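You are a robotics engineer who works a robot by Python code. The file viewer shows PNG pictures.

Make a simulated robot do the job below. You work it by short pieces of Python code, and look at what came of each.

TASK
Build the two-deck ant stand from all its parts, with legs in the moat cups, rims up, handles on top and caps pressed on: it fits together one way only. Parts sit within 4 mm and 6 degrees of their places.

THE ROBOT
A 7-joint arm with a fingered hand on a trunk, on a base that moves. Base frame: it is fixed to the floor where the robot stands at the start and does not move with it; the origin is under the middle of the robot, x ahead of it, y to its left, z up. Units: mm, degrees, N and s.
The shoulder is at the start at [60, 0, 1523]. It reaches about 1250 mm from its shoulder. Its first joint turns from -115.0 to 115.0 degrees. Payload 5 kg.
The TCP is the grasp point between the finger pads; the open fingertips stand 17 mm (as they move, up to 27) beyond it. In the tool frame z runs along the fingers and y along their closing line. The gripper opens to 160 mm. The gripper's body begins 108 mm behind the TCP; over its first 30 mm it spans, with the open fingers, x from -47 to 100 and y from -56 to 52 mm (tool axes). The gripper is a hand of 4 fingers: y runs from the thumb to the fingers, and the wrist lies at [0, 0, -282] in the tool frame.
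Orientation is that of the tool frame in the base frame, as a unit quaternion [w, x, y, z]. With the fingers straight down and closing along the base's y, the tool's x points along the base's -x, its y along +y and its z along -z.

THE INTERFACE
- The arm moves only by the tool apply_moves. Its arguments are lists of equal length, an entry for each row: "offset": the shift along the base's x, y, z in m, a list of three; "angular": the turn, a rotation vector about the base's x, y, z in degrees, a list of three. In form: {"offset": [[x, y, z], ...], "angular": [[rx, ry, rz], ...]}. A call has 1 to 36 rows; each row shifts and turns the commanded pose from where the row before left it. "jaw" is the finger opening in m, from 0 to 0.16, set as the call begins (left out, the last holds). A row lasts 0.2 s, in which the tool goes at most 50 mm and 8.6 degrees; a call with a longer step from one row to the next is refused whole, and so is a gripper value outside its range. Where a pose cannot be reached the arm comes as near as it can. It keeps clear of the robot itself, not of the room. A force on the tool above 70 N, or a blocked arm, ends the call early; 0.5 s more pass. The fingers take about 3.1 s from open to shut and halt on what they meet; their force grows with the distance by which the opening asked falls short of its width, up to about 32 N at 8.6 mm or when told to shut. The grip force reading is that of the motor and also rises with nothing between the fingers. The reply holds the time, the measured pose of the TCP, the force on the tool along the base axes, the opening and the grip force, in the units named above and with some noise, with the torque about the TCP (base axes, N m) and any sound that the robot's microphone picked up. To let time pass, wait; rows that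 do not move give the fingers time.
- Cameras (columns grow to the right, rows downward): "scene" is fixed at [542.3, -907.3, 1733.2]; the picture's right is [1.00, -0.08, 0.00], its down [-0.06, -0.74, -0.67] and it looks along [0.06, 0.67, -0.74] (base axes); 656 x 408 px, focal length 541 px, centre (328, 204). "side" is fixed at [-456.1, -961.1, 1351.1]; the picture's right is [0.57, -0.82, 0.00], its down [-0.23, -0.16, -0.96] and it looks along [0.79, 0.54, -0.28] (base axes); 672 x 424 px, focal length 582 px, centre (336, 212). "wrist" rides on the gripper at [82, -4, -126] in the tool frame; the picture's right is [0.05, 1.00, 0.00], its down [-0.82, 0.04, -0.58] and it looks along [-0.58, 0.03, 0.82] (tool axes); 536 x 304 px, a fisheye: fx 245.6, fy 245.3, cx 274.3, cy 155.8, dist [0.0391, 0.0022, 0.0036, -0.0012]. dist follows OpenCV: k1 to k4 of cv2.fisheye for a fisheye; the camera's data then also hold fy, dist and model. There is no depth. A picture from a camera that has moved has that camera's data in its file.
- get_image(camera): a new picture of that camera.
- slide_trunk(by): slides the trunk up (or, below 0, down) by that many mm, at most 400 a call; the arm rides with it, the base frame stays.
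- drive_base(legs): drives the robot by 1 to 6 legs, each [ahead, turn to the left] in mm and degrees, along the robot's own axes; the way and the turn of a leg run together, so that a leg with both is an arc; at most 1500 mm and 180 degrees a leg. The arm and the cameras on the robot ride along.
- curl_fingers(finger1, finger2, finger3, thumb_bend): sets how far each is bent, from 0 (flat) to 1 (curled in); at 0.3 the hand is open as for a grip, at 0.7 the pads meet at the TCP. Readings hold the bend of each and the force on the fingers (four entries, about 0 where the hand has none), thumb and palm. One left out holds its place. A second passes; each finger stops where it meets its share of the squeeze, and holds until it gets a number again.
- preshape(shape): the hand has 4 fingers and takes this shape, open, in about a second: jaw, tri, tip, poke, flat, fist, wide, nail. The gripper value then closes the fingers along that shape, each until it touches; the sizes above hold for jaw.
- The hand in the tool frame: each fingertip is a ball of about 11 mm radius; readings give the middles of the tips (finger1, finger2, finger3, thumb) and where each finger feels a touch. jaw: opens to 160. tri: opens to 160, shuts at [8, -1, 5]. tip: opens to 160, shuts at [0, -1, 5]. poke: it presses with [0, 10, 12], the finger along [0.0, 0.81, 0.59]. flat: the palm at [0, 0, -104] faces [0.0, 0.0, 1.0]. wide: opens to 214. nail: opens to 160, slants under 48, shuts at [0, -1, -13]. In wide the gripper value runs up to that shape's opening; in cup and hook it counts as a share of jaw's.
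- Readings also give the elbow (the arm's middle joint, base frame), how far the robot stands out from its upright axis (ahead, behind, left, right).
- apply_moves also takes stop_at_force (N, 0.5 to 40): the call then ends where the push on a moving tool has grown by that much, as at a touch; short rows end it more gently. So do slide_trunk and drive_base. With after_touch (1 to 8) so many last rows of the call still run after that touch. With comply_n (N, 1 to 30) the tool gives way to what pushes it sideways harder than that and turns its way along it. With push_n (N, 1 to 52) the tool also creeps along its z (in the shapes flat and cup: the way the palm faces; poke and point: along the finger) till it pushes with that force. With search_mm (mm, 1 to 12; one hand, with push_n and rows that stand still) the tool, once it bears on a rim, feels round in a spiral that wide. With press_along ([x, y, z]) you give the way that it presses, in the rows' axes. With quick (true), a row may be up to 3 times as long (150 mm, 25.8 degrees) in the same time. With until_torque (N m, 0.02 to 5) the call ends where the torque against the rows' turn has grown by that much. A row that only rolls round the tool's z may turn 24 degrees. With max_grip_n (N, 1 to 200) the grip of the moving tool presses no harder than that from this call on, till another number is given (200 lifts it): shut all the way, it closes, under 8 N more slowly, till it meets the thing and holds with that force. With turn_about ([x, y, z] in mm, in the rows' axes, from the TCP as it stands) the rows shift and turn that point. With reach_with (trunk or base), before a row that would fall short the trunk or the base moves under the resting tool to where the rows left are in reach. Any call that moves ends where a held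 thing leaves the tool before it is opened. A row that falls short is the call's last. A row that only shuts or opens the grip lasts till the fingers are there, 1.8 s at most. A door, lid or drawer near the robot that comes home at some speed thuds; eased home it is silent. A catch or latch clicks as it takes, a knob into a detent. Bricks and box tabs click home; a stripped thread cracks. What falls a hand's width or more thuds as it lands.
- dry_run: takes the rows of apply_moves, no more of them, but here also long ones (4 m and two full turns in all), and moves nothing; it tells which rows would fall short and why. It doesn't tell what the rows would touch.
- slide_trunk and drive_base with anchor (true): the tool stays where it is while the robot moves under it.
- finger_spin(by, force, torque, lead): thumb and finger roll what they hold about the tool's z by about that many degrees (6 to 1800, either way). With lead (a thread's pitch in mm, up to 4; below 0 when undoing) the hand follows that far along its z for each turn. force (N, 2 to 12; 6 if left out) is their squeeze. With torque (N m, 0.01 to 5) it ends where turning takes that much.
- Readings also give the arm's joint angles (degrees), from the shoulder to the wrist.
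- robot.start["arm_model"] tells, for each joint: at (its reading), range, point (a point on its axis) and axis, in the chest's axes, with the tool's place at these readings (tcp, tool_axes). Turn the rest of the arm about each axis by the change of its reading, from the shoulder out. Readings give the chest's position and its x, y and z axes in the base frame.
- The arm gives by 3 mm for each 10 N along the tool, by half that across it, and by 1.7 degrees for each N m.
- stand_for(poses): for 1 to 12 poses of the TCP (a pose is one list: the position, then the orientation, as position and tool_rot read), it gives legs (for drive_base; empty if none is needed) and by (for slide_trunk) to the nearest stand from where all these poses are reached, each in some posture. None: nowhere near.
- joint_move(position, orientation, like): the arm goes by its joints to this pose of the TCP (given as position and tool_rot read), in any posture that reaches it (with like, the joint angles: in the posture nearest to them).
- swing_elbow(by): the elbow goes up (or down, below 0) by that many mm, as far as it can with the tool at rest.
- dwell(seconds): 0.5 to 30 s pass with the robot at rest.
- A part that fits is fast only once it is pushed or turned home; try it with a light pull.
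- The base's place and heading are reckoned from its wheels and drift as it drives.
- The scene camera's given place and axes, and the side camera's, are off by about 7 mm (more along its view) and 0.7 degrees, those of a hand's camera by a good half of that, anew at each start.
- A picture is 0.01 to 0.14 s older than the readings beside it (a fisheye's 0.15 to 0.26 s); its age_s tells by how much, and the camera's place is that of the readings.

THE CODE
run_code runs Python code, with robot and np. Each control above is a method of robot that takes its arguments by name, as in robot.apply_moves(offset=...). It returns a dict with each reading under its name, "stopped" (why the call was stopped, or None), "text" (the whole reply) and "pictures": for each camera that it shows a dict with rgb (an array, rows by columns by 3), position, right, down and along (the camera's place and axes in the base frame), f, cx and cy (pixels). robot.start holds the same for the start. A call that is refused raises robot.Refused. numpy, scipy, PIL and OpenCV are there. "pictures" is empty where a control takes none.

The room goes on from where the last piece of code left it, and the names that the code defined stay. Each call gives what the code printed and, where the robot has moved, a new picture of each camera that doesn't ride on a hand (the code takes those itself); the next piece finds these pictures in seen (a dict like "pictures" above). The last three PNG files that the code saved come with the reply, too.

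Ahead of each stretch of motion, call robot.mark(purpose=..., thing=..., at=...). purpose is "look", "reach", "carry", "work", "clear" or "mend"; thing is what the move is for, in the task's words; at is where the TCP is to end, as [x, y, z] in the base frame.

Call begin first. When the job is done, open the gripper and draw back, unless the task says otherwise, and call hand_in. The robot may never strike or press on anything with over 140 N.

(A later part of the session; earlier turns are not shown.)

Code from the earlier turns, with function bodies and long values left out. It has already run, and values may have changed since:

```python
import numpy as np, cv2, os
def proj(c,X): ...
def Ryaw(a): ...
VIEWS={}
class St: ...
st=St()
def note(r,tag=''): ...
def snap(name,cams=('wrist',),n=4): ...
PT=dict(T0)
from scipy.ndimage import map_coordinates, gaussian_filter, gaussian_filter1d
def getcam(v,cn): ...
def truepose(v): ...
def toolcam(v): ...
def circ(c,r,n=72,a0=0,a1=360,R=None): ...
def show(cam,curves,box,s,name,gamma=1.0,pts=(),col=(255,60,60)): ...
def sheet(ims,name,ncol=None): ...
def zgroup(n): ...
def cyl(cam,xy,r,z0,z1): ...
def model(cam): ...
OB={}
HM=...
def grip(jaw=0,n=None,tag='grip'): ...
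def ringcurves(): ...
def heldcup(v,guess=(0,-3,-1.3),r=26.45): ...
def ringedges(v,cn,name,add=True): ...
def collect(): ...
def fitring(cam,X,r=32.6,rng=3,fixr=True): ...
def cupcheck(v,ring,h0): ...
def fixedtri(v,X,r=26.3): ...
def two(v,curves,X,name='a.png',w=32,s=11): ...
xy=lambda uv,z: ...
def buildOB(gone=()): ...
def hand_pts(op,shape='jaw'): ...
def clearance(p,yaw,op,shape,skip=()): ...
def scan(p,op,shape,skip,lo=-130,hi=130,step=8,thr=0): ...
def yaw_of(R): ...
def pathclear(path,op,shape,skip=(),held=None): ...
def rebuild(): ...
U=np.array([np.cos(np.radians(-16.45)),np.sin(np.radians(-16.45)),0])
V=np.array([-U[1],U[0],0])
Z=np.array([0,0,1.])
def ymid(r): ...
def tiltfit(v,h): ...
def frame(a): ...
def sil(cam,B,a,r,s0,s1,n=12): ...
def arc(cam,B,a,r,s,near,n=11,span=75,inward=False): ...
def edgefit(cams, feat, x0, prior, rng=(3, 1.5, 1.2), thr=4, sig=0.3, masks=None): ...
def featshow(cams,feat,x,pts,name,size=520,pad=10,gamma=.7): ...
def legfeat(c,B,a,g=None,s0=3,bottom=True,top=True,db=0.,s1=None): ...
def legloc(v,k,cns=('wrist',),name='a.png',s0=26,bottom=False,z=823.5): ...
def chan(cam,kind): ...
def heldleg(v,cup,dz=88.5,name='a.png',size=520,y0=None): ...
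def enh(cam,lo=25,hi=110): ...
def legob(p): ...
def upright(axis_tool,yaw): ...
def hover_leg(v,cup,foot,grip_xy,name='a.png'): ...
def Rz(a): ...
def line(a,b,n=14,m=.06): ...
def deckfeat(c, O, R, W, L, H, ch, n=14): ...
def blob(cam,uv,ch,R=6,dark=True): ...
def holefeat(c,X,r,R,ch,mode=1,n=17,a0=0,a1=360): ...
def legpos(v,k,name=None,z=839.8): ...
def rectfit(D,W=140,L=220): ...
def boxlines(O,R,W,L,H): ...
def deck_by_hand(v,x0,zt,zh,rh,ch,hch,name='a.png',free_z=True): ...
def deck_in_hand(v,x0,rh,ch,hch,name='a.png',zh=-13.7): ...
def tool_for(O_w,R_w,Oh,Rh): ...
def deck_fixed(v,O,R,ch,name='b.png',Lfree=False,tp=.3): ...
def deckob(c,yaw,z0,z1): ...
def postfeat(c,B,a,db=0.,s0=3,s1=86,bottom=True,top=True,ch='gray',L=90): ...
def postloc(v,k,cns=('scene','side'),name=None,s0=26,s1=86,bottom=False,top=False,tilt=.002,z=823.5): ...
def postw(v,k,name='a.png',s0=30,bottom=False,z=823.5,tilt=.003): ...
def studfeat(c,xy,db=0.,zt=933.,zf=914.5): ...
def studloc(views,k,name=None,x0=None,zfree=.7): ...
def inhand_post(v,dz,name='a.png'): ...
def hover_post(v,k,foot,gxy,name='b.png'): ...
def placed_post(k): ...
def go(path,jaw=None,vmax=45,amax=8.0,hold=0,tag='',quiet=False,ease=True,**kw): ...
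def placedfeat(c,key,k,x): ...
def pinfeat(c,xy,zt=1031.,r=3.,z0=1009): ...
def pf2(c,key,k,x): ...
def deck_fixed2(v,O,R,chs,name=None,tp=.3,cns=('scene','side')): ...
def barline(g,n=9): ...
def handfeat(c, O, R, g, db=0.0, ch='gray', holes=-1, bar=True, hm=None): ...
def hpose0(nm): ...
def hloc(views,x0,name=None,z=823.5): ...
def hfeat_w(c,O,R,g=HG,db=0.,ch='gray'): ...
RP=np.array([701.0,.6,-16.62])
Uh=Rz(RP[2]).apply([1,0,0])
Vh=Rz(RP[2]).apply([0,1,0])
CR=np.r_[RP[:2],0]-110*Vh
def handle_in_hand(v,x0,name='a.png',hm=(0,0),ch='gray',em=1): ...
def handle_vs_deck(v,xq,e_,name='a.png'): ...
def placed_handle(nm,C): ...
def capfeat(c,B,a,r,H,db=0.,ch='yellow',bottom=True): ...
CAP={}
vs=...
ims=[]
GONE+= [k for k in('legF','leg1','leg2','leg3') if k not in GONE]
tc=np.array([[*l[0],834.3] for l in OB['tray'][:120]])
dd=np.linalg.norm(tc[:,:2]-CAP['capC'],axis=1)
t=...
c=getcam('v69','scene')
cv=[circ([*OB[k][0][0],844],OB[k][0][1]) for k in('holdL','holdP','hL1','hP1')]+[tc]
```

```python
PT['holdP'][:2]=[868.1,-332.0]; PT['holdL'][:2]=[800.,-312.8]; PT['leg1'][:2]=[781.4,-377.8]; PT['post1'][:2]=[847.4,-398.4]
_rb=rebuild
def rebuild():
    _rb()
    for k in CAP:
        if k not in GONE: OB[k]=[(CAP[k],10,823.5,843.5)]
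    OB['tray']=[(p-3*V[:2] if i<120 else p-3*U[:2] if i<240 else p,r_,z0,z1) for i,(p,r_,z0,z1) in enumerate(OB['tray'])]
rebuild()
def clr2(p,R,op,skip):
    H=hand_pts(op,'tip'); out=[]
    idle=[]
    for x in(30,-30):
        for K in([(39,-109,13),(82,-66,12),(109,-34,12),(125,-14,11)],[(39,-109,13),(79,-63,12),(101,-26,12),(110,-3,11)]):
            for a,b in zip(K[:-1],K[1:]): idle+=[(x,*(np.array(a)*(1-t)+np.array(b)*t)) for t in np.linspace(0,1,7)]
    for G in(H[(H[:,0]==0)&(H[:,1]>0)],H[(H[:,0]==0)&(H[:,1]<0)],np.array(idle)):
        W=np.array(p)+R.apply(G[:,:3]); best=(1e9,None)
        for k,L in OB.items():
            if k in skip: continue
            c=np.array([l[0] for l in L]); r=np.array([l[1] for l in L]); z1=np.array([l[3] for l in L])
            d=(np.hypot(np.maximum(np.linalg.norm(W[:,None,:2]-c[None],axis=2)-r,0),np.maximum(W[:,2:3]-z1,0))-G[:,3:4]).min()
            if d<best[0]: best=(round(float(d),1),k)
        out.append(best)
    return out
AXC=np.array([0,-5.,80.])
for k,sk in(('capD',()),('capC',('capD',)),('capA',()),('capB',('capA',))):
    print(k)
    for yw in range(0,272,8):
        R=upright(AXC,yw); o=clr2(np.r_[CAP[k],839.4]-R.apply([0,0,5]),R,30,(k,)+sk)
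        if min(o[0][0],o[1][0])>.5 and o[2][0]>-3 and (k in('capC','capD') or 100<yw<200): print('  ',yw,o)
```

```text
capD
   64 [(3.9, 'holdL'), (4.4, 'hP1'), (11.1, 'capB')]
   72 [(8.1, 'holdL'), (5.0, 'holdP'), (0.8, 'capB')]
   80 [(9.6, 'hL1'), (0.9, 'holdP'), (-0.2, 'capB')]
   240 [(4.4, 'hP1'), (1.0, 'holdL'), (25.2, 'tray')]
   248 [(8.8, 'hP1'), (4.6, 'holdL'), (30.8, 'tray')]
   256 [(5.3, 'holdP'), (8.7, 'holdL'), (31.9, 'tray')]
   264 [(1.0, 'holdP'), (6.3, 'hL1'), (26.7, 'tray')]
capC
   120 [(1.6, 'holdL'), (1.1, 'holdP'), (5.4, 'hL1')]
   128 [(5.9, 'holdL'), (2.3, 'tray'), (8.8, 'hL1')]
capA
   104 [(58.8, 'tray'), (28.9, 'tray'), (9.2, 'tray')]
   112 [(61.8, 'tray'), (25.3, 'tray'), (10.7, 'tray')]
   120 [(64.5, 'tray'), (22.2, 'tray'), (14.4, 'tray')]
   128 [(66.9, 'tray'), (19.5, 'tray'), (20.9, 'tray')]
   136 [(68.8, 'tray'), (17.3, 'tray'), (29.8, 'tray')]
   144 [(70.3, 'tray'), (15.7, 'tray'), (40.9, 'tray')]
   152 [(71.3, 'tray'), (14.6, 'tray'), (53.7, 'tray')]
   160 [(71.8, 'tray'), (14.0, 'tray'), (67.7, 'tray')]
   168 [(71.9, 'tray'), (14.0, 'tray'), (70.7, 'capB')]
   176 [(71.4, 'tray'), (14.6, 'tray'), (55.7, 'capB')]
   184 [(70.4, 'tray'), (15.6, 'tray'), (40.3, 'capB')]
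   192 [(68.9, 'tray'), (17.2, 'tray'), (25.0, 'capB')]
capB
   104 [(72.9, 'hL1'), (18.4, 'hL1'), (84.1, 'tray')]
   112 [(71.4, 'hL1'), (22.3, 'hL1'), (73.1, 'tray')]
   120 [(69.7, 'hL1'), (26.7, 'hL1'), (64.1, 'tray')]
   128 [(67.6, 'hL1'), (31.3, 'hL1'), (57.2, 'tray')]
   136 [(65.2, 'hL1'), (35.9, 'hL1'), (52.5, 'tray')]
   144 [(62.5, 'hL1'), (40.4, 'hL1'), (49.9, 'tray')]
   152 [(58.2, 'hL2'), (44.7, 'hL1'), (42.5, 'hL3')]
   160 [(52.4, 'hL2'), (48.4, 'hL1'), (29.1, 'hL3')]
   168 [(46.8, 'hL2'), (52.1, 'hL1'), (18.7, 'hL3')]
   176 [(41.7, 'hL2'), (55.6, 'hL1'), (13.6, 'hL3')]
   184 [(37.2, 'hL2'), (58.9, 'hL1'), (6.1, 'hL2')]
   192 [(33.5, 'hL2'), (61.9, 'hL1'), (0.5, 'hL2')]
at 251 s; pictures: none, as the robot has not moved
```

```python
P0=st.P.copy(); Rg=upright(AXC,162); Pg=np.r_[CAP['capA'],839.4]-Rg.apply([0,.3,5]); P1=P0-8*V+[0,0,40]
path=[(np.array([626,-245,1090]),Rg),(Pg+[2,6,190],Rg),(Pg+[0,0,30],Rg)]
sv=st.P; st.P=P1; pc=pathclear(path,140,'tip',skip=('tray',)); print(pc,pathclear(path,40,'tip')); st.P=sv; assert pc[0]>10
robot.mark(purpose='clear',thing='handle',at=P1.round(1).tolist())
r=grip(36)
r=go([(P0+[0,0,24],None),(P1,None)],vmax=20)
robot.mark(purpose='reach',thing='cap',at=Pg.round(1).tolist())
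r=robot.preshape(shape='tip'); note(r,'tip')
r=go(path,jaw=38,vmax=32,hold=2,max_grip_n=14)
snap('v70',cams=('wrist','scene','side'))
def capw(v,k,name='a.png'):
    cams={0:getcam(v,'wrist')}
    f=lambda c,key,x:capfeat(c,np.array([x[0],x[1],823.5]),Z,10,20,x[2])
    x,sd,pts,e=edgefit(cams,f,[*CAP[k],.4],[4,4,.5],rng=(6,3,1.3),thr=5); P,Rt=truepose(v)
    print(k,'by hand',x,sd,round(e,2),'fixed',CAP[k],' cap - hand(xy)',x[:2]-(P+Rt.apply([0,.3,5]))[:2],'hand z',P[2])
    if name: featshow(cams,f,x,pts,name,size=600,pad=30)
    return x[:2]-(P+Rt.apply([0,.3,5]))[:2],P[2]
dxy,hz=capw('v70','capA')
```

```text
(15.1, 'HR', array([ 642., -189., 1093.])) (17.2, 'HR', array([ 655., -144., 1095.]))
stopped: None | time_s: 252.7 | position: [668.1, -105.9, 1056.2] | tool_rot: [0.055, 0.986, -0.154, -0.003] | contact_force: [0.1, -0.4, 0.1] | moment: [0.01, -0.03, 0.01] | width: 34.4 | grasp_force: 0.0 | finger forces: [0.0, 0.1, 0.0, 0.1, 0.1, 0.0] | fingertips: [[29.9, 27.7, 5.2], [-0.2, 29.0, 7.1], [-30.1, 27.1, 6.4], [-0.4, -30.2, 4.0]] | joint angles: [56.3, 59.7, 57.8, 127.3, 96.9, -53.8, -12.2]
  >> mean force: [0.17, 0.12, 0.34]
  >> joints allow a turn about the tool's z of: [230.0, -160.0]
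cmd [ 665.14 -110.9  1096.3 ] stopped: None | time_s: 254.0 | position: [663.1, -112.6, 1096.7] | tool_rot: [0.055, 0.986, -0.154, -0.003] | contact_force: [0.2, 0.5, 0.2] | moment: [0.01, 0.0, -0.05] | width: 34.5 | grasp_force: 0.1 | finger forces: [0.0, 0.1, 0.1, 0.0, 0.1, 0.0] | fingertips: [[29.9, 27.7, 5.2], [-0.2, 29.0, 7.1], [-30.1, 27.1, 6.4], [-0.4, -30.2, 4.0]] | joint angles: [59.3, 55.9, 61.4, 128.1, 102.0, -54.7, -16.2]
  >> joints allow a turn about the tool's z of: [230.0, -150.0]
cmd [ 616.26 -272.52  874.37] stopped: None | time_s: 258.4 | position: [615.9, -274.5, 873.7] | tool_rot: [0.032, 0.987, -0.159, -0.005] | contact_force: [-0.2, 1.0, 0.1] | moment: [-0.02, -0.05, 0.0] | width: 38.0 | grasp_force: 0.0 | finger forces: [0.1, 0.0, 0.0, 0.0, 0.0, 0.1] | fingertips: [[30.2, 124.8, -15.0], [-0.2, 29.1, 6.2], [-30.0, 125.8, -14.5], [0.0, -31.9, 3.9]] | joint angles: [69.3, 75.9, 43.1, 117.7, 78.1, -45.6, -23.5]
  >> mean force: [-0.11, 0.16, -0.08]
  >> joints allow a turn about the tool's z of: [210.0, -150.0]
capA by hand [ 615.8  -274.71    0.54] [0.15 0.13 0.1 ] 0.2 fixed [ 616.07 -273.1 ]  cap - hand(xy) [-0.09  0.43] hand z 873.0765756468511
at 258 s; pictures: scene, side, a.png
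```

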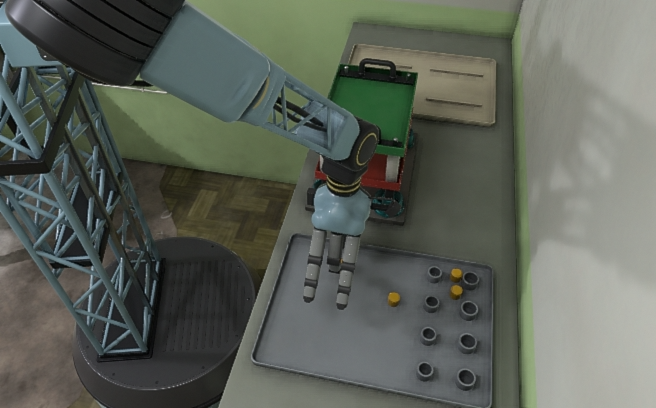

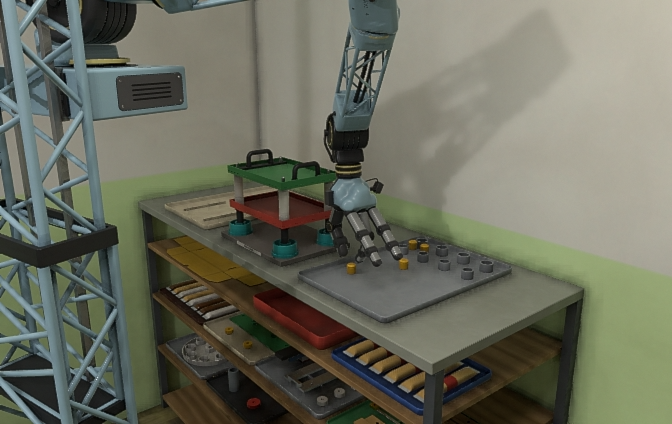

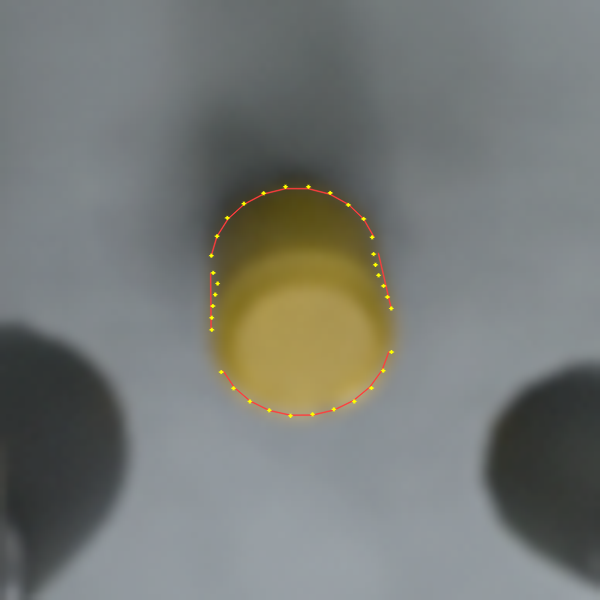

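```python
P0=st.P.copy()
r=go([(np.r_[P0[:2]+dxy*.6,844.7],None)],jaw=32,vmax=5,ease=False,stop_at_force=3)
r=grip(0,14)
snap('v71',cams=('wrist',))
c=getcam('v71','wrist'); show(c,[],(210,80,350,200),7,'a.png',.7)
```

```text
cmd [ 616.2  -272.26  844.7 ] stopped: None | time_s: 260.0 | position: [616.1, -275.3, 845.3] | tool_rot: [0.031, 0.987, -0.157, -0.006] | contact_force: [0.1, 0.9, 0.3] | moment: [0.03, 0.05, 0.01] | width: 31.6 | grasp_force: 0.0 | finger forces: [0.0, 0.0, 0.0, 0.1, 0.4, 0.0] | fingertips: [[30.5, 124.2, -14.0], [-0.1, 25.6, 5.7], [-30.0, 125.8, -14.5], [-0.3, -29.0, 4.0]] | joint angles: [68.2, 78.4, 41.2, 115.7, 75.8, -44.8, -22.6]
  >> touch: [-, -, -, [1.8, -33.0, 18.9]]
  >> joints allow a turn about the tool's z of: [210.0, -340.0]
stopped: None | time_s: 261.1 | position: [615.7, -275.3, 845.3] | tool_rot: [0.032, 0.987, -0.159, -0.006] | contact_force: [-0.5, -0.3, 1.0] | moment: [0.01, 0.01, 0.01] | width: 18.5 | grasp_force: 14.1 | finger forces: [0.0, 9.9, 0.0, 0.0, 9.9, 0.0] | fingertips: [[30.4, 119.3, -11.5], [0.0, 18.9, 6.4], [-29.7, 119.6, -11.1], [0.5, -21.7, 3.7]] | joint angles: [68.2, 78.4, 41.2, 115.7, 75.8, -44.8, -22.5]
  >> mean force: [0.23, 0.02, -0.03]
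  >> touch: [-, [0.3, 10.6, 4.2], -, [-1.7, -10.6, 3.9]]
  >> joints allow a turn about the tool's z of: [210.0, -340.0]
at 261 s; pictures: scene, side, a.png
```

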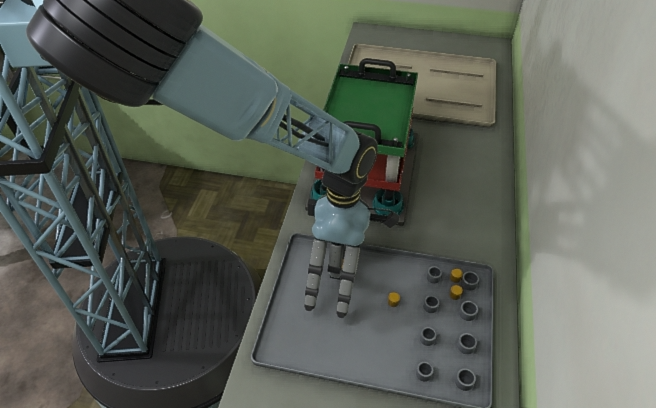

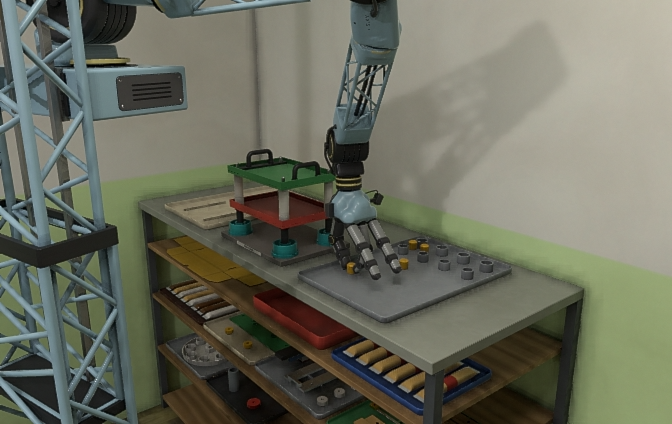

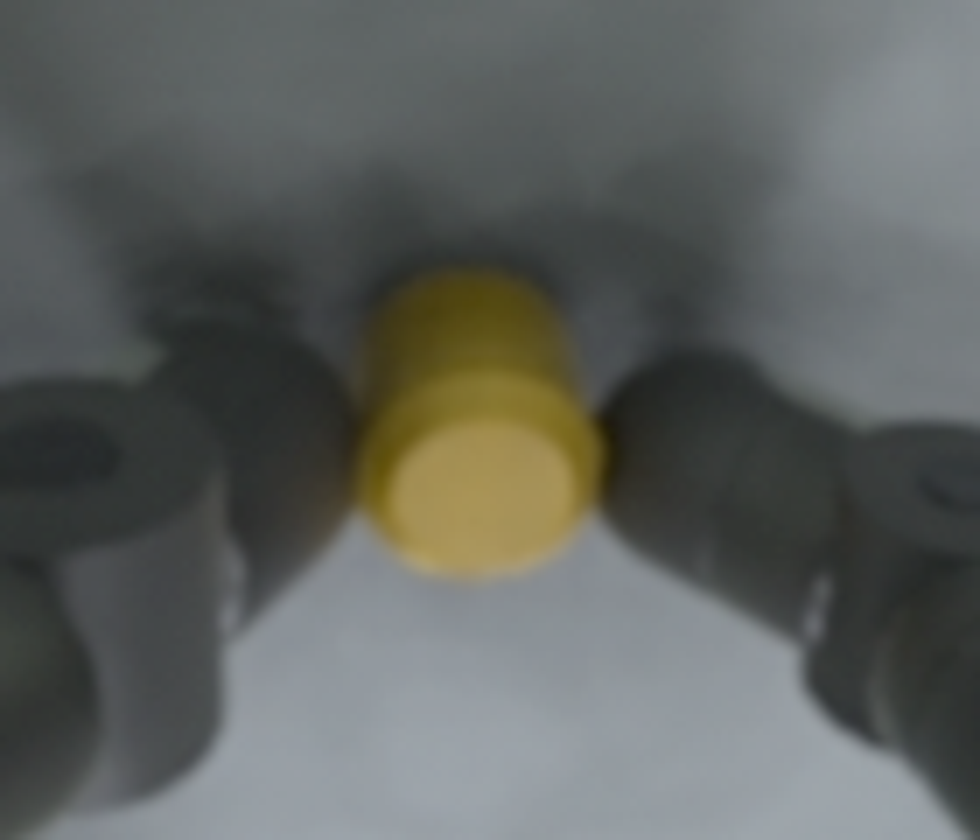

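```python
GONE.append('capA'); rebuild()
PINS={k:np.r_[RP[:2],0]+sx*70*Uh+sy*110*Vh for k,(sx,sy) in dict(NR=(-1,-1),FR=(1,-1),FL=(1,1),NL=(-1,1)).items()}
dzc=21.8; foot=np.array([-.3,-.9,dzc]); Rp=upright(AXC,163.4); P0=st.P.copy()
Ph=np.r_[PINS['NR'][:2],1056.]-Rp.apply(foot)
path=[(P0+[0,0,24],None),(P0+[-6,22,130],Rp),(Ph-85*V+[0,0,-4],Rp),(Ph-25*V+[0,0,3],Rp),(Ph,Rp)]
pc=pathclear(path,20,'tip',skip=('tray',),held=(10,dzc)); print(pc); assert pc[0]>8
robot.mark(purpose='carry',thing='cap',at=(Ph-[0,0,38]).round(1).tolist())
r=go(path[:1],vmax=10,ease=False,quiet=True); print(r['position'],r['width'],r['finger forces'],r['stopped'])
if r['width']>16 and not r['stopped']:
    r=go(path[1:],vmax=42,hold=2)
    snap('v72',cams=('wrist','scene','side'))
    c=getcam('v72','wrist'); show(c,[],(150,20,400,220),5,'a.png',.7)
    two('v72',[],[*PINS['NR'][:2],1045],'b.png',w=30,s=12)
```

```text
(18.7, 'held-HR', array([ 603.,  -84., 1078.]))
[616.6, -274.4, 868.9] 18.3 [0.1, 11.8, 0.1, 0.1, 12.0, 0.1] None
cmd [ 602.88  -84.43 1077.81] stopped: None | time_s: 264.8 | position: [602.3, -87.5, 1078.2] | tool_rot: [0.031, 0.989, -0.146, -0.003] | contact_force: [0.6, -0.3, -0.8] | moment: [0.01, -0.02, -0.02] | width: 18.2 | grasp_force: 13.3 | finger forces: [0.0, 11.6, 0.0, 0.0, 11.8, 0.0] | fingertips: [[30.2, 95.8, 3.7], [0.0, 18.9, 6.4], [-29.8, 95.1, 3.0], [0.5, -21.7, 3.7]] | joint angles: [62.0, 55.7, 61.9, 136.8, 97.0, -50.9, -9.7]
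  >> mean force: [-0.23, 0.58, -0.11]
  >> touch: [-, [0.5, 11.0, 5.5], -, [-1.3, -10.7, 3.5]]
  >> joints allow a turn about the tool's z of: [240.0, -160.0]
at 265 s; pictures: scene, side, a.png, b.png
```

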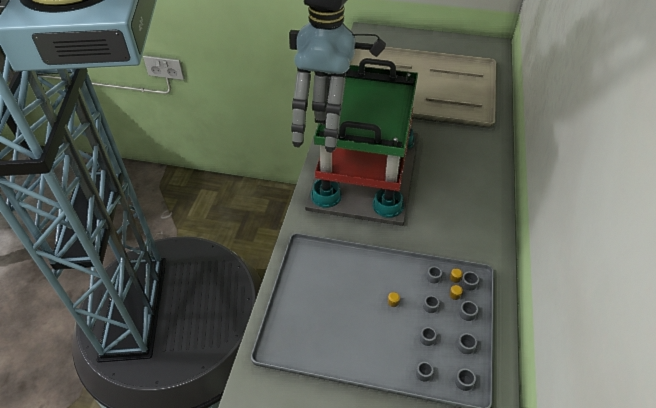

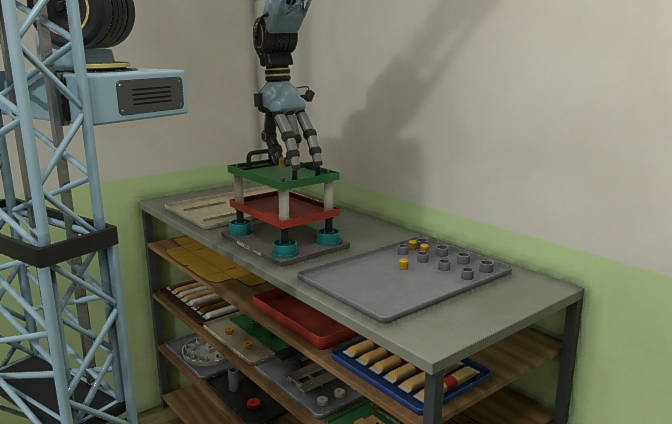

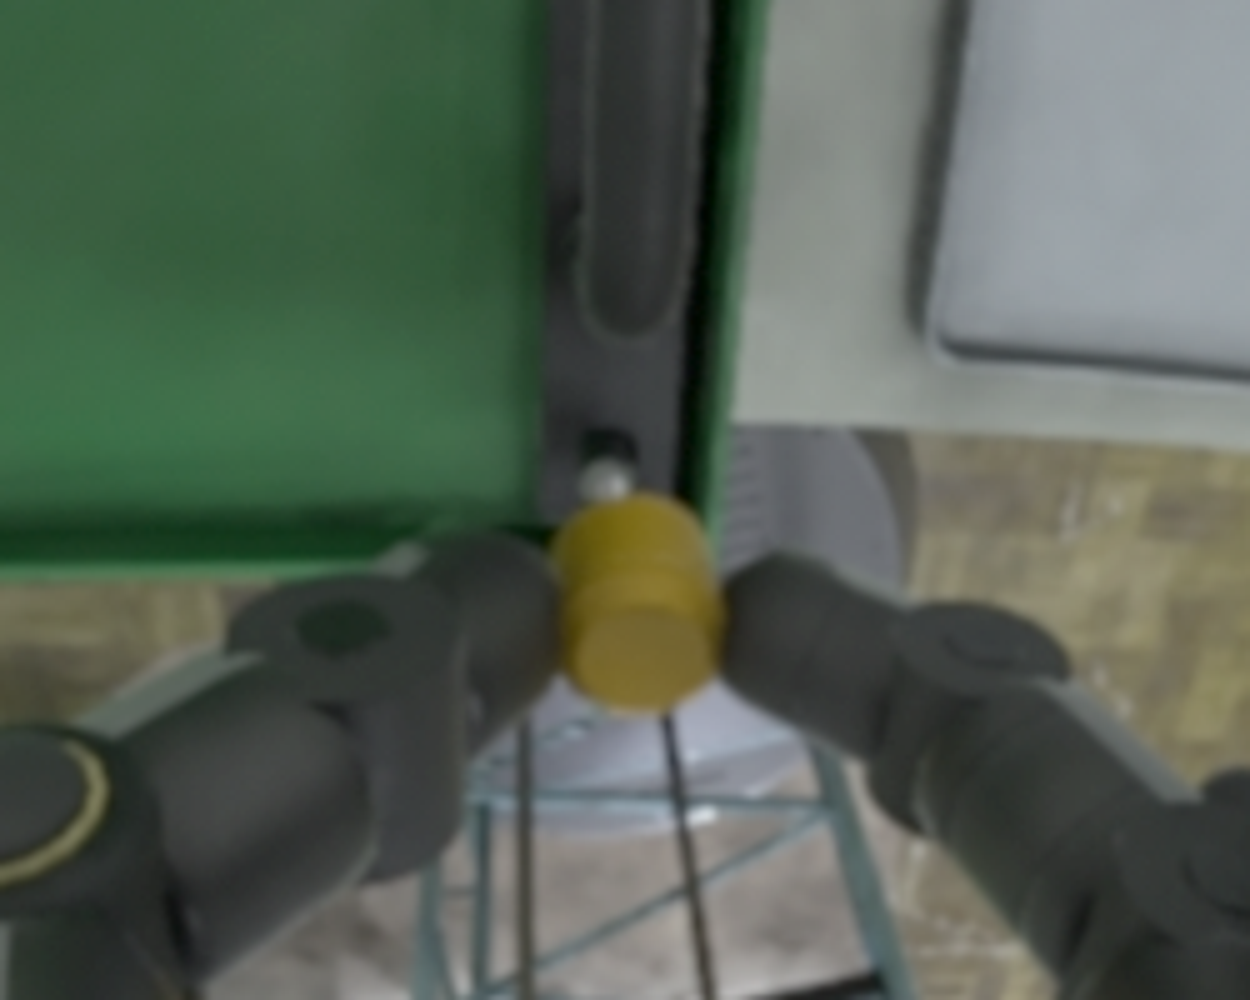

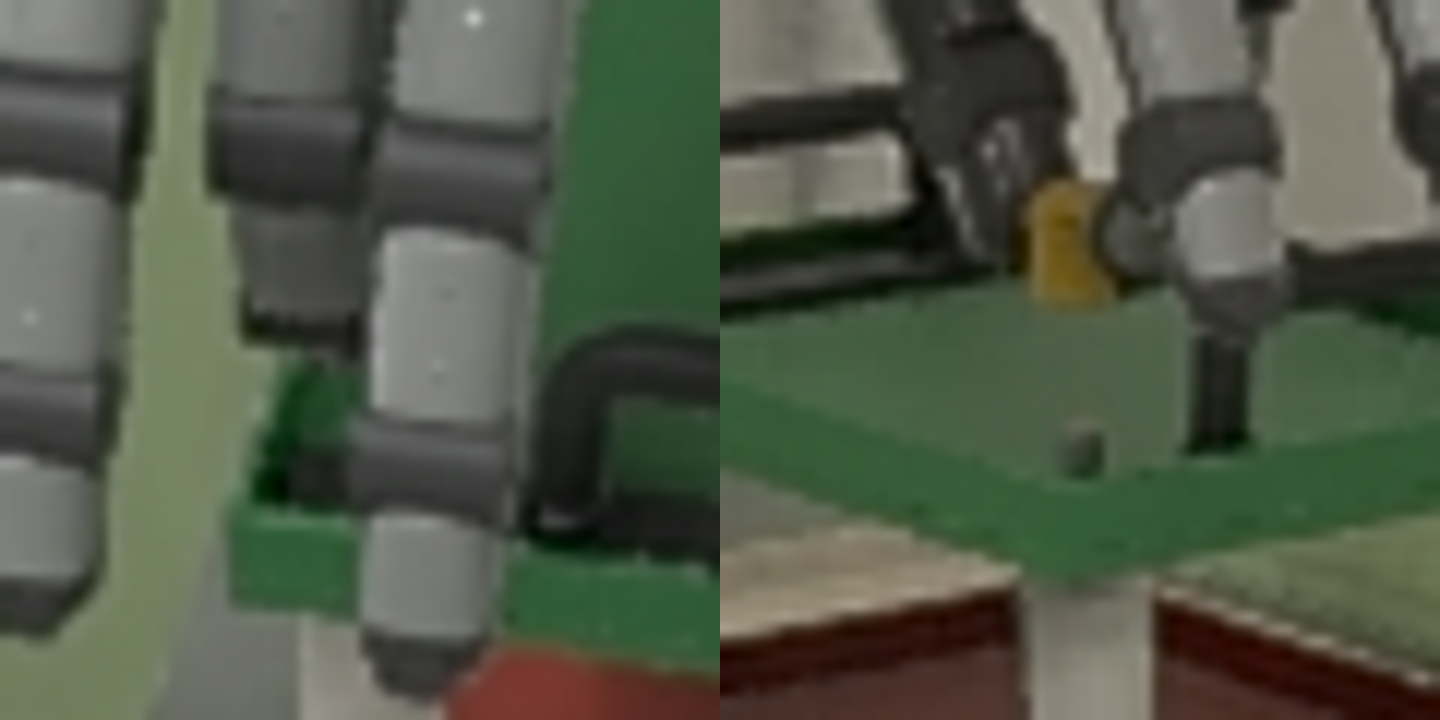

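```python
def capfeat2(c,B,a,g,db=0.,held=False):
    r,H,hc,rt=g; F=[(X,O,'yellow',-1) for X,O in arc(c,B,a,r+db,0,True,15,80)+arc(c,B,a,rt+db,H,False,11,50)]
    F+=[(X,O,'yellow',-1) for X,O in sil(c,B,a,r+db,1,7 if held else 16,5)]
    F+=[(X,O,'G',0) for X,O in arc(c,B,a,rt,H,True,13,75)]
    F+=[(X,O,'G',0) for X,O in arc(c,B,a,r,H-hc,True,11,55)]
    return F
cams={0:getcam('v70','wrist')}
f=lambda c,key,x:capfeat2(c,np.array([x[0],x[1],823.5]),Z,(x[2],x[3],x[4],x[5]),x[6])
x,sd,pts,e=edgefit(cams,f,[615.8,-274.7,10.2,20,2.5,7.7,.3],[2,2,.5,.8,1,1,.3],rng=(2,1.5,1.2),thr=2); print(x,sd,e); featshow(cams,f,x,pts,'c.png',size=500); CGp=tuple(x[2:6]); cdb=x[6]
def cap_in_hand(v,dz,name='a.png'):
    ym=ymid(VIEWS[v]['wrist']['read']); ct={0:toolcam(v)}
    def BA(y):
        a=frame([y[3],y[4],-1]); return np.array([y[0],y[1],5.])-a*(y[2]-5),a
    def g(c,key,y):
        B,a=BA(y); return capfeat2(c,B,a,CGp,y[5],True)
    y,sy,pw,e=edgefit(ct,g,[0,ym,dz,0,.06,cdb],[1.2,1,.7,.08,.05,.3],rng=(3,2,1.2),thr=2); B,a=BA(y)
    print('cap in tool: grip',y[:2],'foot',B,'tilt',np.degrees(y[3:5]),'db',round(y[5],2),'sd',sy,round(e,2))
    if name: featshow(ct,g,y,pw,name,size=500)
    return B,a
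def pin_by_hand(v,k,x0=None,name='b.png',zc=1028.):
    c=getcam(v,'wrist')
    def g(c,key,s):
        C=np.array([s[0],s[1],zc]); d=frame(C-c['position']); u=frame(np.cross(d,Z)); w=np.cross(u,d); t=np.radians(np.r_[np.linspace(-50,35,7)]); F=[]
        for sg in(1,-1):
            O=np.outer(np.cos(t),sg*u)+np.outer(np.sin(t),w); F.append((C+O*(3.5+s[2]),O,'gray',-1))
        t=np.radians(np.linspace(-125,-55,7)); O=np.outer(np.cos(t),u)+np.outer(np.sin(t),w); F.append((C+O*(3.5+s[2]),O,'R',-1))
        F+=[(X,O,'gray',1) for X,O in arc(c,np.array([s[0]+s[3],s[1]+s[4],1015.3]),Z,4.6,0,True,11,80)]
        return F
    s,sd,pts,e=edgefit({0:c},g,[*(PINS[k][:2] if x0 is None else x0),0,0,0],[3,3,.3,.6,.6],rng=(4,2,1.2),thr=3); print('pin',k,s,sd,round(e,2),'nominal',PINS[k][:2])
    if name: featshow({0:c},g,s,pts,name,size=500,pad=12)
    return s[:2]
def cap_vs_pin(v,k,dz,x0=None):
    B,a=cap_in_hand(v,dz); P,Rt=truepose(v); Bw=P+Rt.apply(B); aw=Rt.apply(a); s=pin_by_hand(v,k,x0)
    print('cap foot',Bw,'tilt',np.degrees(aw[:2]),'pin-foot',s-Bw[:2]); return B,a,Bw,aw,s
B,a,Bw,aw,s=cap_vs_pin('v72','NR',dzc,PINS['NR'][:2]+[-1,-1])
```

```text
[ 616.27 -274.77    9.95   23.28    5.83    8.15    0.34] [0.27 0.1  0.36 0.67 0.7  0.17 0.35] 0.11079728063047571
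cap in tool: grip [-0.21  1.11] foot [ 0.01  0.38 21.87] tilt [-0.73  2.5 ] db 0.18 sd [0.59 0.11 0.93 0.01 0.01 0.14] 0.11
pin NR [600.98 -85.47   0.04  -0.51  -0.74] [0.19 0.16 0.12 0.34 0.33] 0.15 nominal [602.46 -84.78]
cap foot [ 602.16  -88.94 1056.49] tilt [-0.55  1.25] pin-foot [-1.18  3.47]
at 265 s; pictures: c.png, a.png, b.png
```

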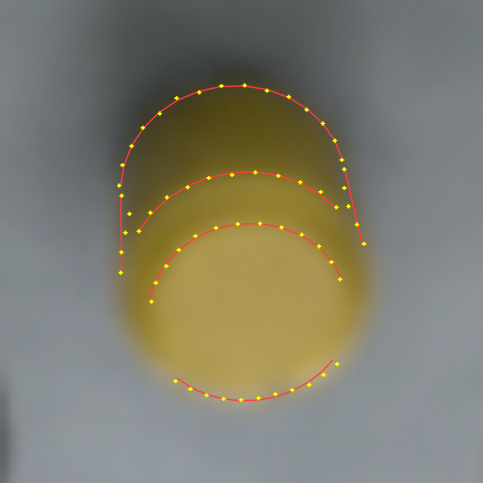

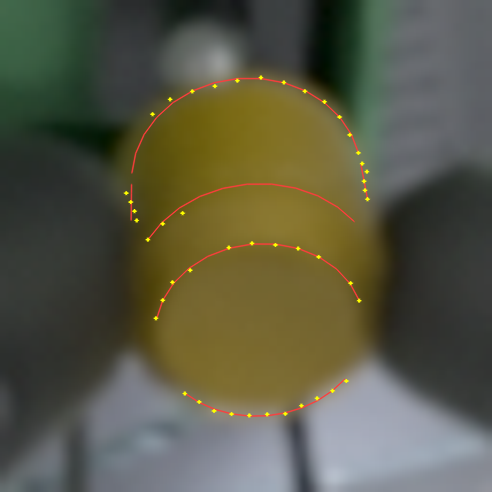

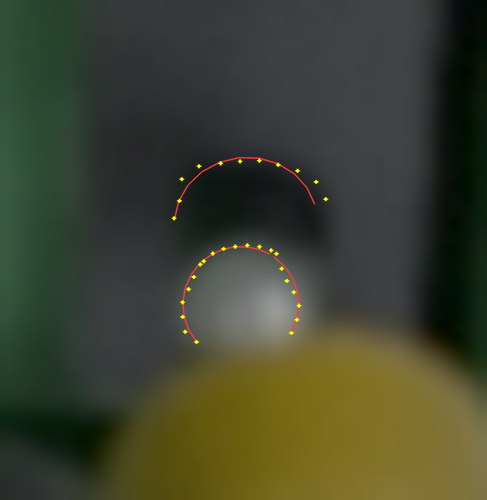

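```python
_chan2=chan
def chan(cam,kind):
    if kind=='rb': return cam['f32'][...,0]-cam['f32'][...,2]
    return _chan2(cam,kind)
def capfeat2(c,B,a,g,db=0.,held=False,inner=True):
    r,H,hc,rt=g; F=[(X,O,'rb',-1) for X,O in arc(c,B,a,r+db,0,True,15,80)+arc(c,B,a,rt+db,H,False,11,40)]
    F+=[(X,O,'rb',-1) for X,O in sil(c,B,a,r+db,1,7 if held else 15,5)]
    if inner:
        F+=[(X,O,'G',0) for X,O in arc(c,B,a,rt,H,True,13,75)]
        F+=[(X,O,'G',0) for X,O in arc(c,B,a,r,H-hc,True,11,55)]
    return F
cams={q:getcam(*q) for q in[('v70','wrist'),('v69','scene'),('v69','side'),('v62','wrist'),('v71','wrist')]}
def f(c,key,x):
    j=list(cams).index(key); return capfeat2(c,np.array([x[0]+x[7+2*j],x[1]+x[8+2*j],823.5+(x[17] if key[1]=='side' else 0)]),Z,(x[2],x[3],x[4],x[5]),x[6] if key[1]=='wrist' else 0,held=key[0]=='v71',inner=key[1]=='wrist')
x,sd,pts,e=edgefit(cams,f,[616.,-274.,10.,21.5,4,8,.3,0,-.7,0,.9,0,.9,-1,-2,0,-.7,0],[2,2,.5,2,2,1,.3]+[2]*10+[1],rng=(3,2,1.2),thr=2); print(x[:7],sd[:7],e); featshow(cams,f,x,pts,'c.png',size=400); CGp=tuple(x[2:6]); cdb=x[6]
B,a,Bw,aw,s=cap_vs_pin('v72','NR',dzc,PINS['NR'][:2]+[-1,-1])
```

```text
[ 615.82 -274.24    9.76   21.96    5.79    7.97    0.85] [1.33 1.34 0.18 0.36 0.44 0.08 0.17] 0.17969250155212693
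cap in tool: grip [-0.46  0.95] foot [-0.06 -0.16 21.43] tilt [-1.41  3.85] db 0.8 sd [0.77 0.17 1.2  0.01 0.01 0.17] 0.19
pin NR [600.98 -85.47   0.04  -0.51  -0.74] [0.19 0.16 0.12 0.34 0.33] 0.15 nominal [602.46 -84.78]
cap foot [ 602.25  -88.38 1056.9 ] tilt [-1.57  0.17] pin-foot [-1.28  2.92]
at 265 s; pictures: c.png, a.png, b.png
```

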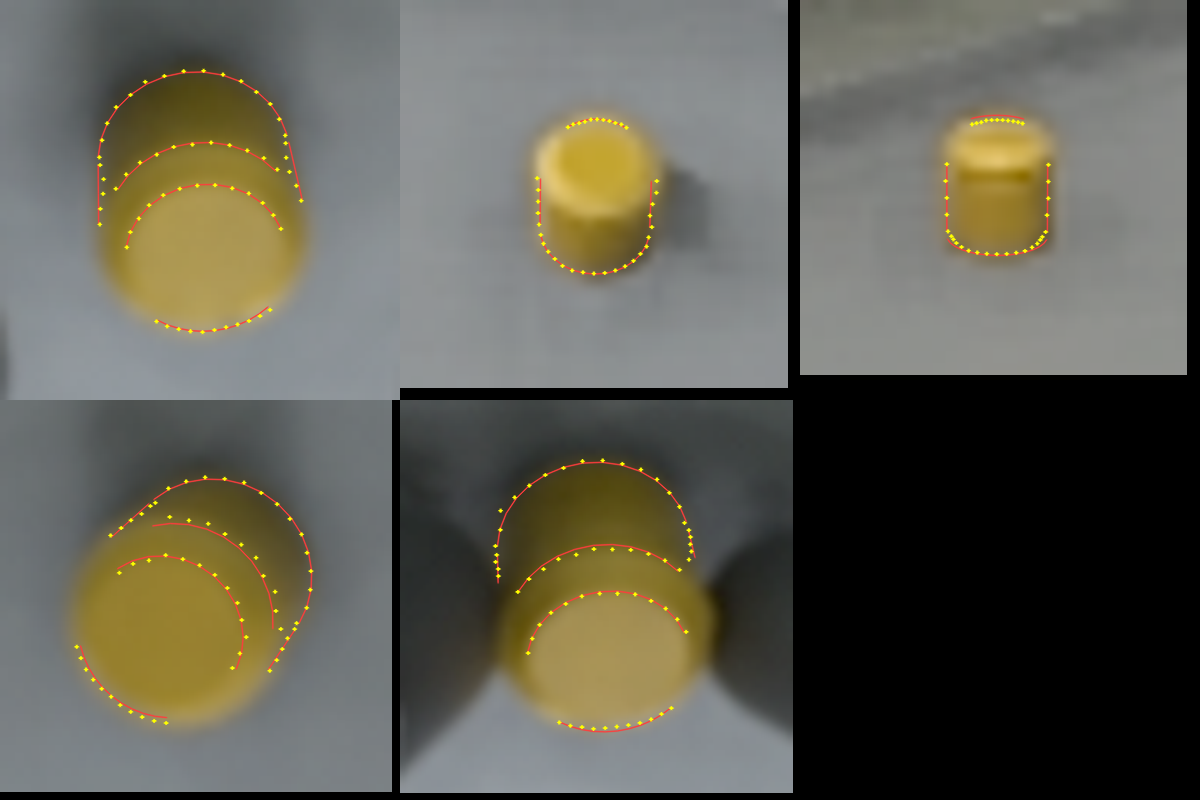

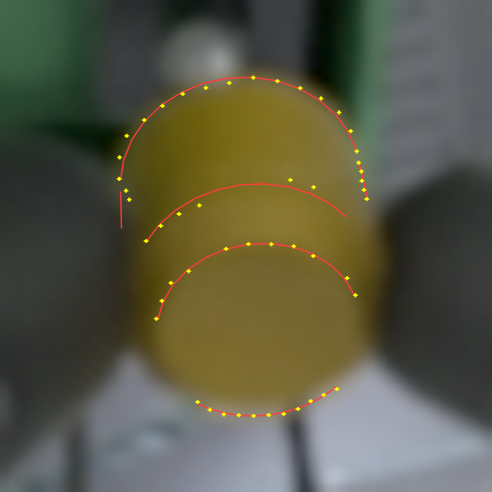

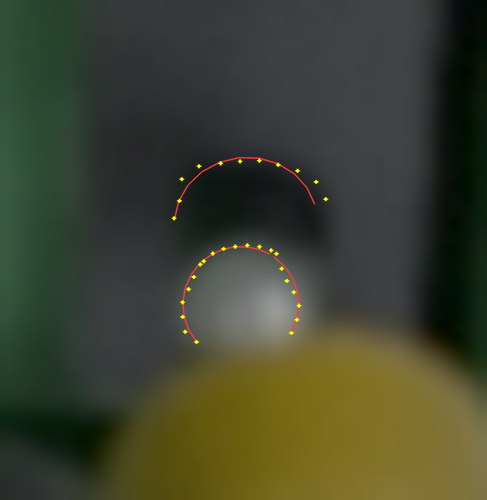

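```python
P0=st.P.copy(); d=np.array([-1.3,2.8,0])
r=go([(P0+d+[0,0,-12],None),(P0+d+[0,0,-38.5],None)],vmax=3.4,ease=False,stop_at_force=4)
print('foot z',r['position'][2]-21.6)
snap('v73',cams=('wrist','scene','side'))
c=getcam('v73','wrist'); show(c,[],(190,60,360,200),6,'a.png',.7)
two('v73',[],[*PINS['NR'][:2],1035],'b.png',w=25,s=14)
```

```text
cmd [ 601.58  -81.63 1040.6 ] stopped: stopped in row 12: the force on the tool changed by as much as was asked; the commanded pose now lies on the row's line, as far along as the tool got | time_s: 268.0 | position: [602.2, -84.2, 1040.6] | tool_rot: [0.03, 0.989, -0.145, -0.003] | contact_force: [0.5, -0.1, 1.4] | moment: [-0.03, 0.02, -0.02] | width: 18.4 | grasp_force: 14.4 | finger forces: [0.1, 13.8, 0.0, 0.0, 12.6, 0.0] | fingertips: [[30.2, 95.8, 3.7], [-0.4, 18.1, 5.7], [-29.8, 95.1, 3.0], [0.5, -21.7, 3.7]] | joint angles: [59.3, 59.5, 57.6, 136.3, 90.7, -50.1, -5.3]
  >> touch: [-, [0.9, 10.7, 4.8], -, [-1.3, -10.9, 3.9]]
  >> joints allow a turn about the tool's z of: [180.0, -160.0]
  >> stopped in row 12: the force on the tool changed by as much as was asked; the commanded pose now lies on the row's line, as far along as the tool got
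foot z 1018.9999999999999
at 268 s; pictures: scene, side, a.png, b.png
```

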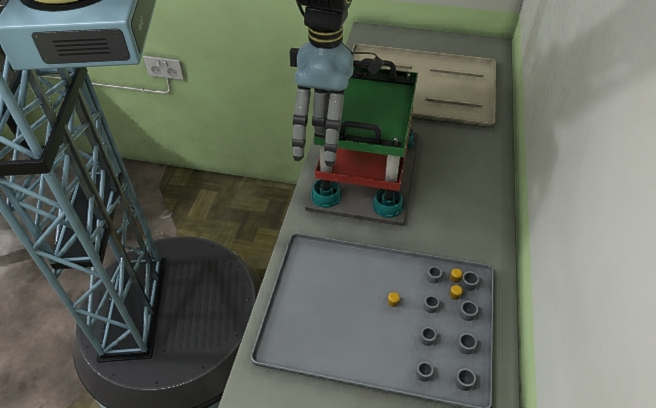

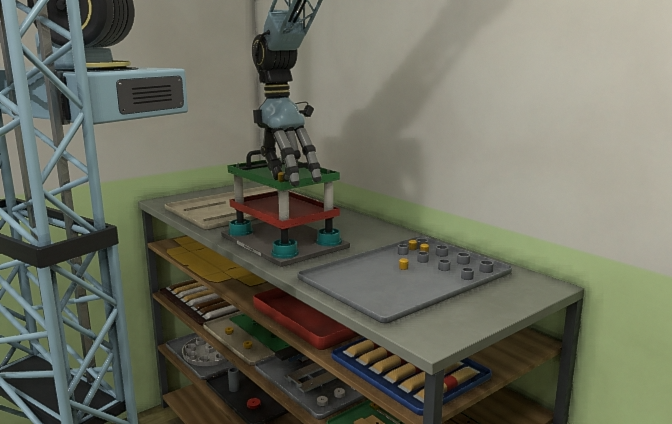

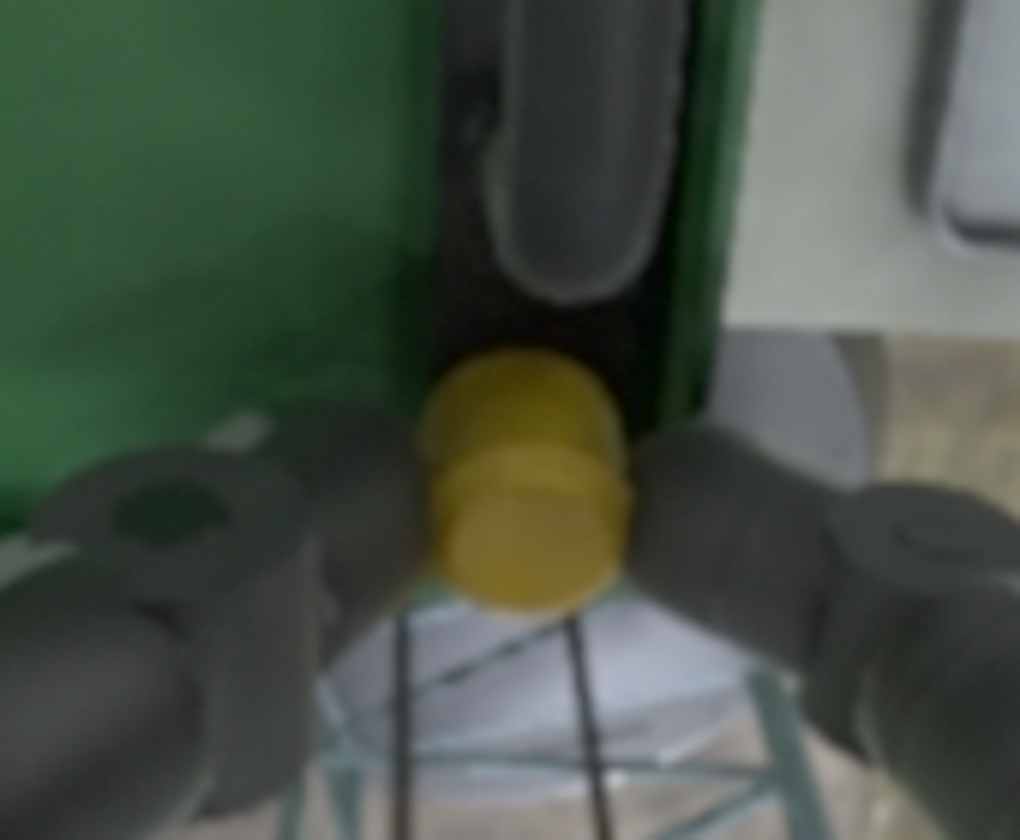

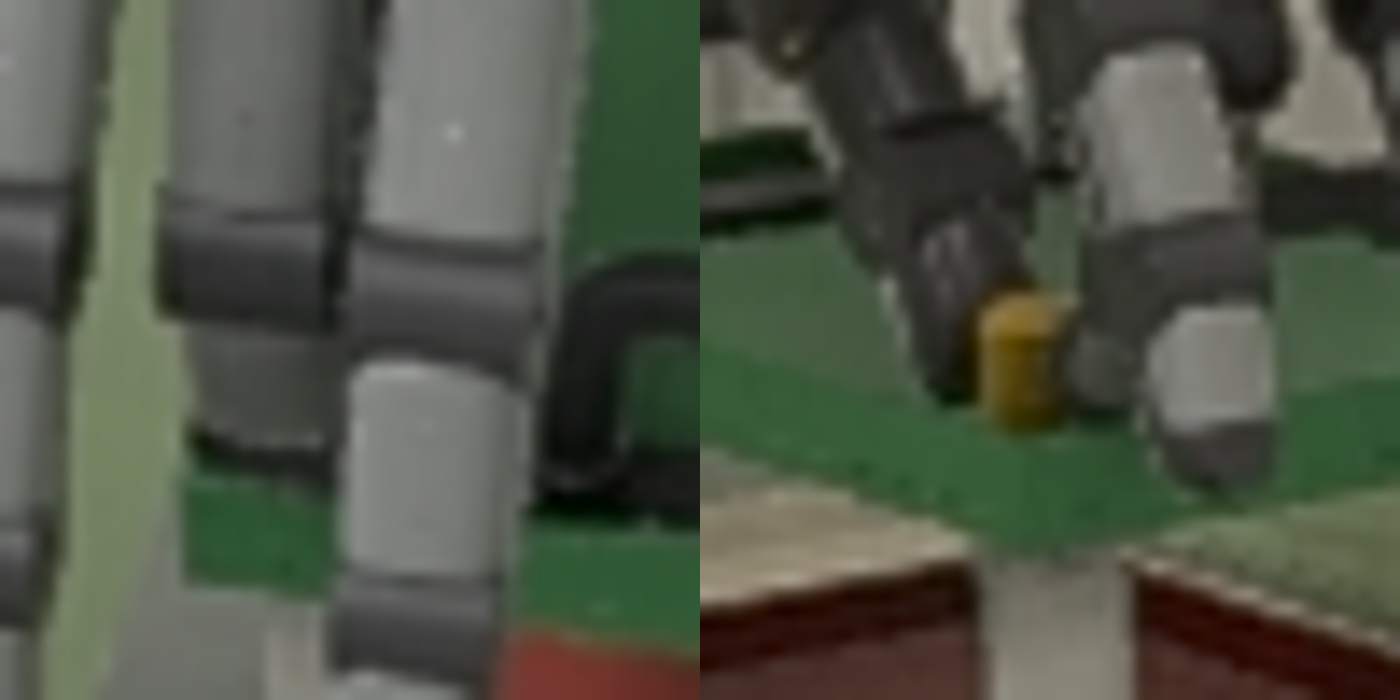

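```python
P0=st.P.copy(); Rq=Ryaw(163.4); Pq=P0+Rp.apply([-.3,.4,5])*[1,1,0]-Rq.apply([0,-.3,0])+[0,0,22]
robot.mark(purpose='work',thing='cap',at=(Pq-[0,0,12]).round(1).tolist())
r=grip(27)
r=go([(P0+[0,0,9],None),(Pq,Rq)],vmax=12,ease=False,quiet=True)
r=grip(0,20)
snap('v74',cams=('wrist','scene','side'))
c=getcam('v74','wrist'); show(c,[],(190,60,360,200),6,'a.png',.7)
cv=[circ([*PINS['NR'][:2],z_],r_) for z_,r_ in((1036.8,8),(1040.5,8))]
two('v74',cv,[*PINS['NR'][:2],1035],'b.png',w=25,s=14)
```

```text
stopped: None | time_s: 269.1 | position: [602.1, -84.1, 1040.8] | tool_rot: [0.03, 0.989, -0.145, -0.003] | contact_force: [0.3, 0.9, 1.8] | moment: [-0.03, -0.03, 0.0] | width: 28.3 | grasp_force: 0.1 | finger forces: [0.0, 1.7, 0.0, 0.0, 0.1, 0.0] | fingertips: [[29.7, 97.2, 4.9], [0.2, 22.1, 5.1], [-29.8, 95.1, 3.0], [-0.5, -25.1, 3.1]] | joint angles: [59.3, 59.4, 57.6, 136.3, 90.7, -50.1, -5.3]
  >> mean force: [0.45, 0.22, 1.03]
  >> touch: [-, [5.6, 19.5, 17.3], -, -]
  >> joints allow a turn about the tool's z of: [180.0, -160.0]
stopped: None | time_s: 271.7 | position: [601.9, -85.8, 1064.5] | tool_rot: [0.003, 0.989, -0.145, 0.0] | contact_force: [1.4, 0.4, -0.5] | moment: [0.02, -0.02, 0.02] | width: 0.0 | grasp_force: 14.8 | finger forces: [0.0, 0.0, 0.0, 0.0, 0.0, 0.0] | fingertips: [[30.0, 123.5, -15.0], [-0.2, 8.2, 6.5], [-29.9, 123.8, -15.1], [0.9, -11.9, 3.8]] | joint angles: [63.4, 57.7, 60.6, 137.1, 94.5, -47.9, -10.0]
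  >> mean force: [0.08, 0.23, -0.18]
  >> joints allow a turn about the tool's z of: [240.0, -160.0]
at 272 s; pictures: scene, side, a.png, b.png
```

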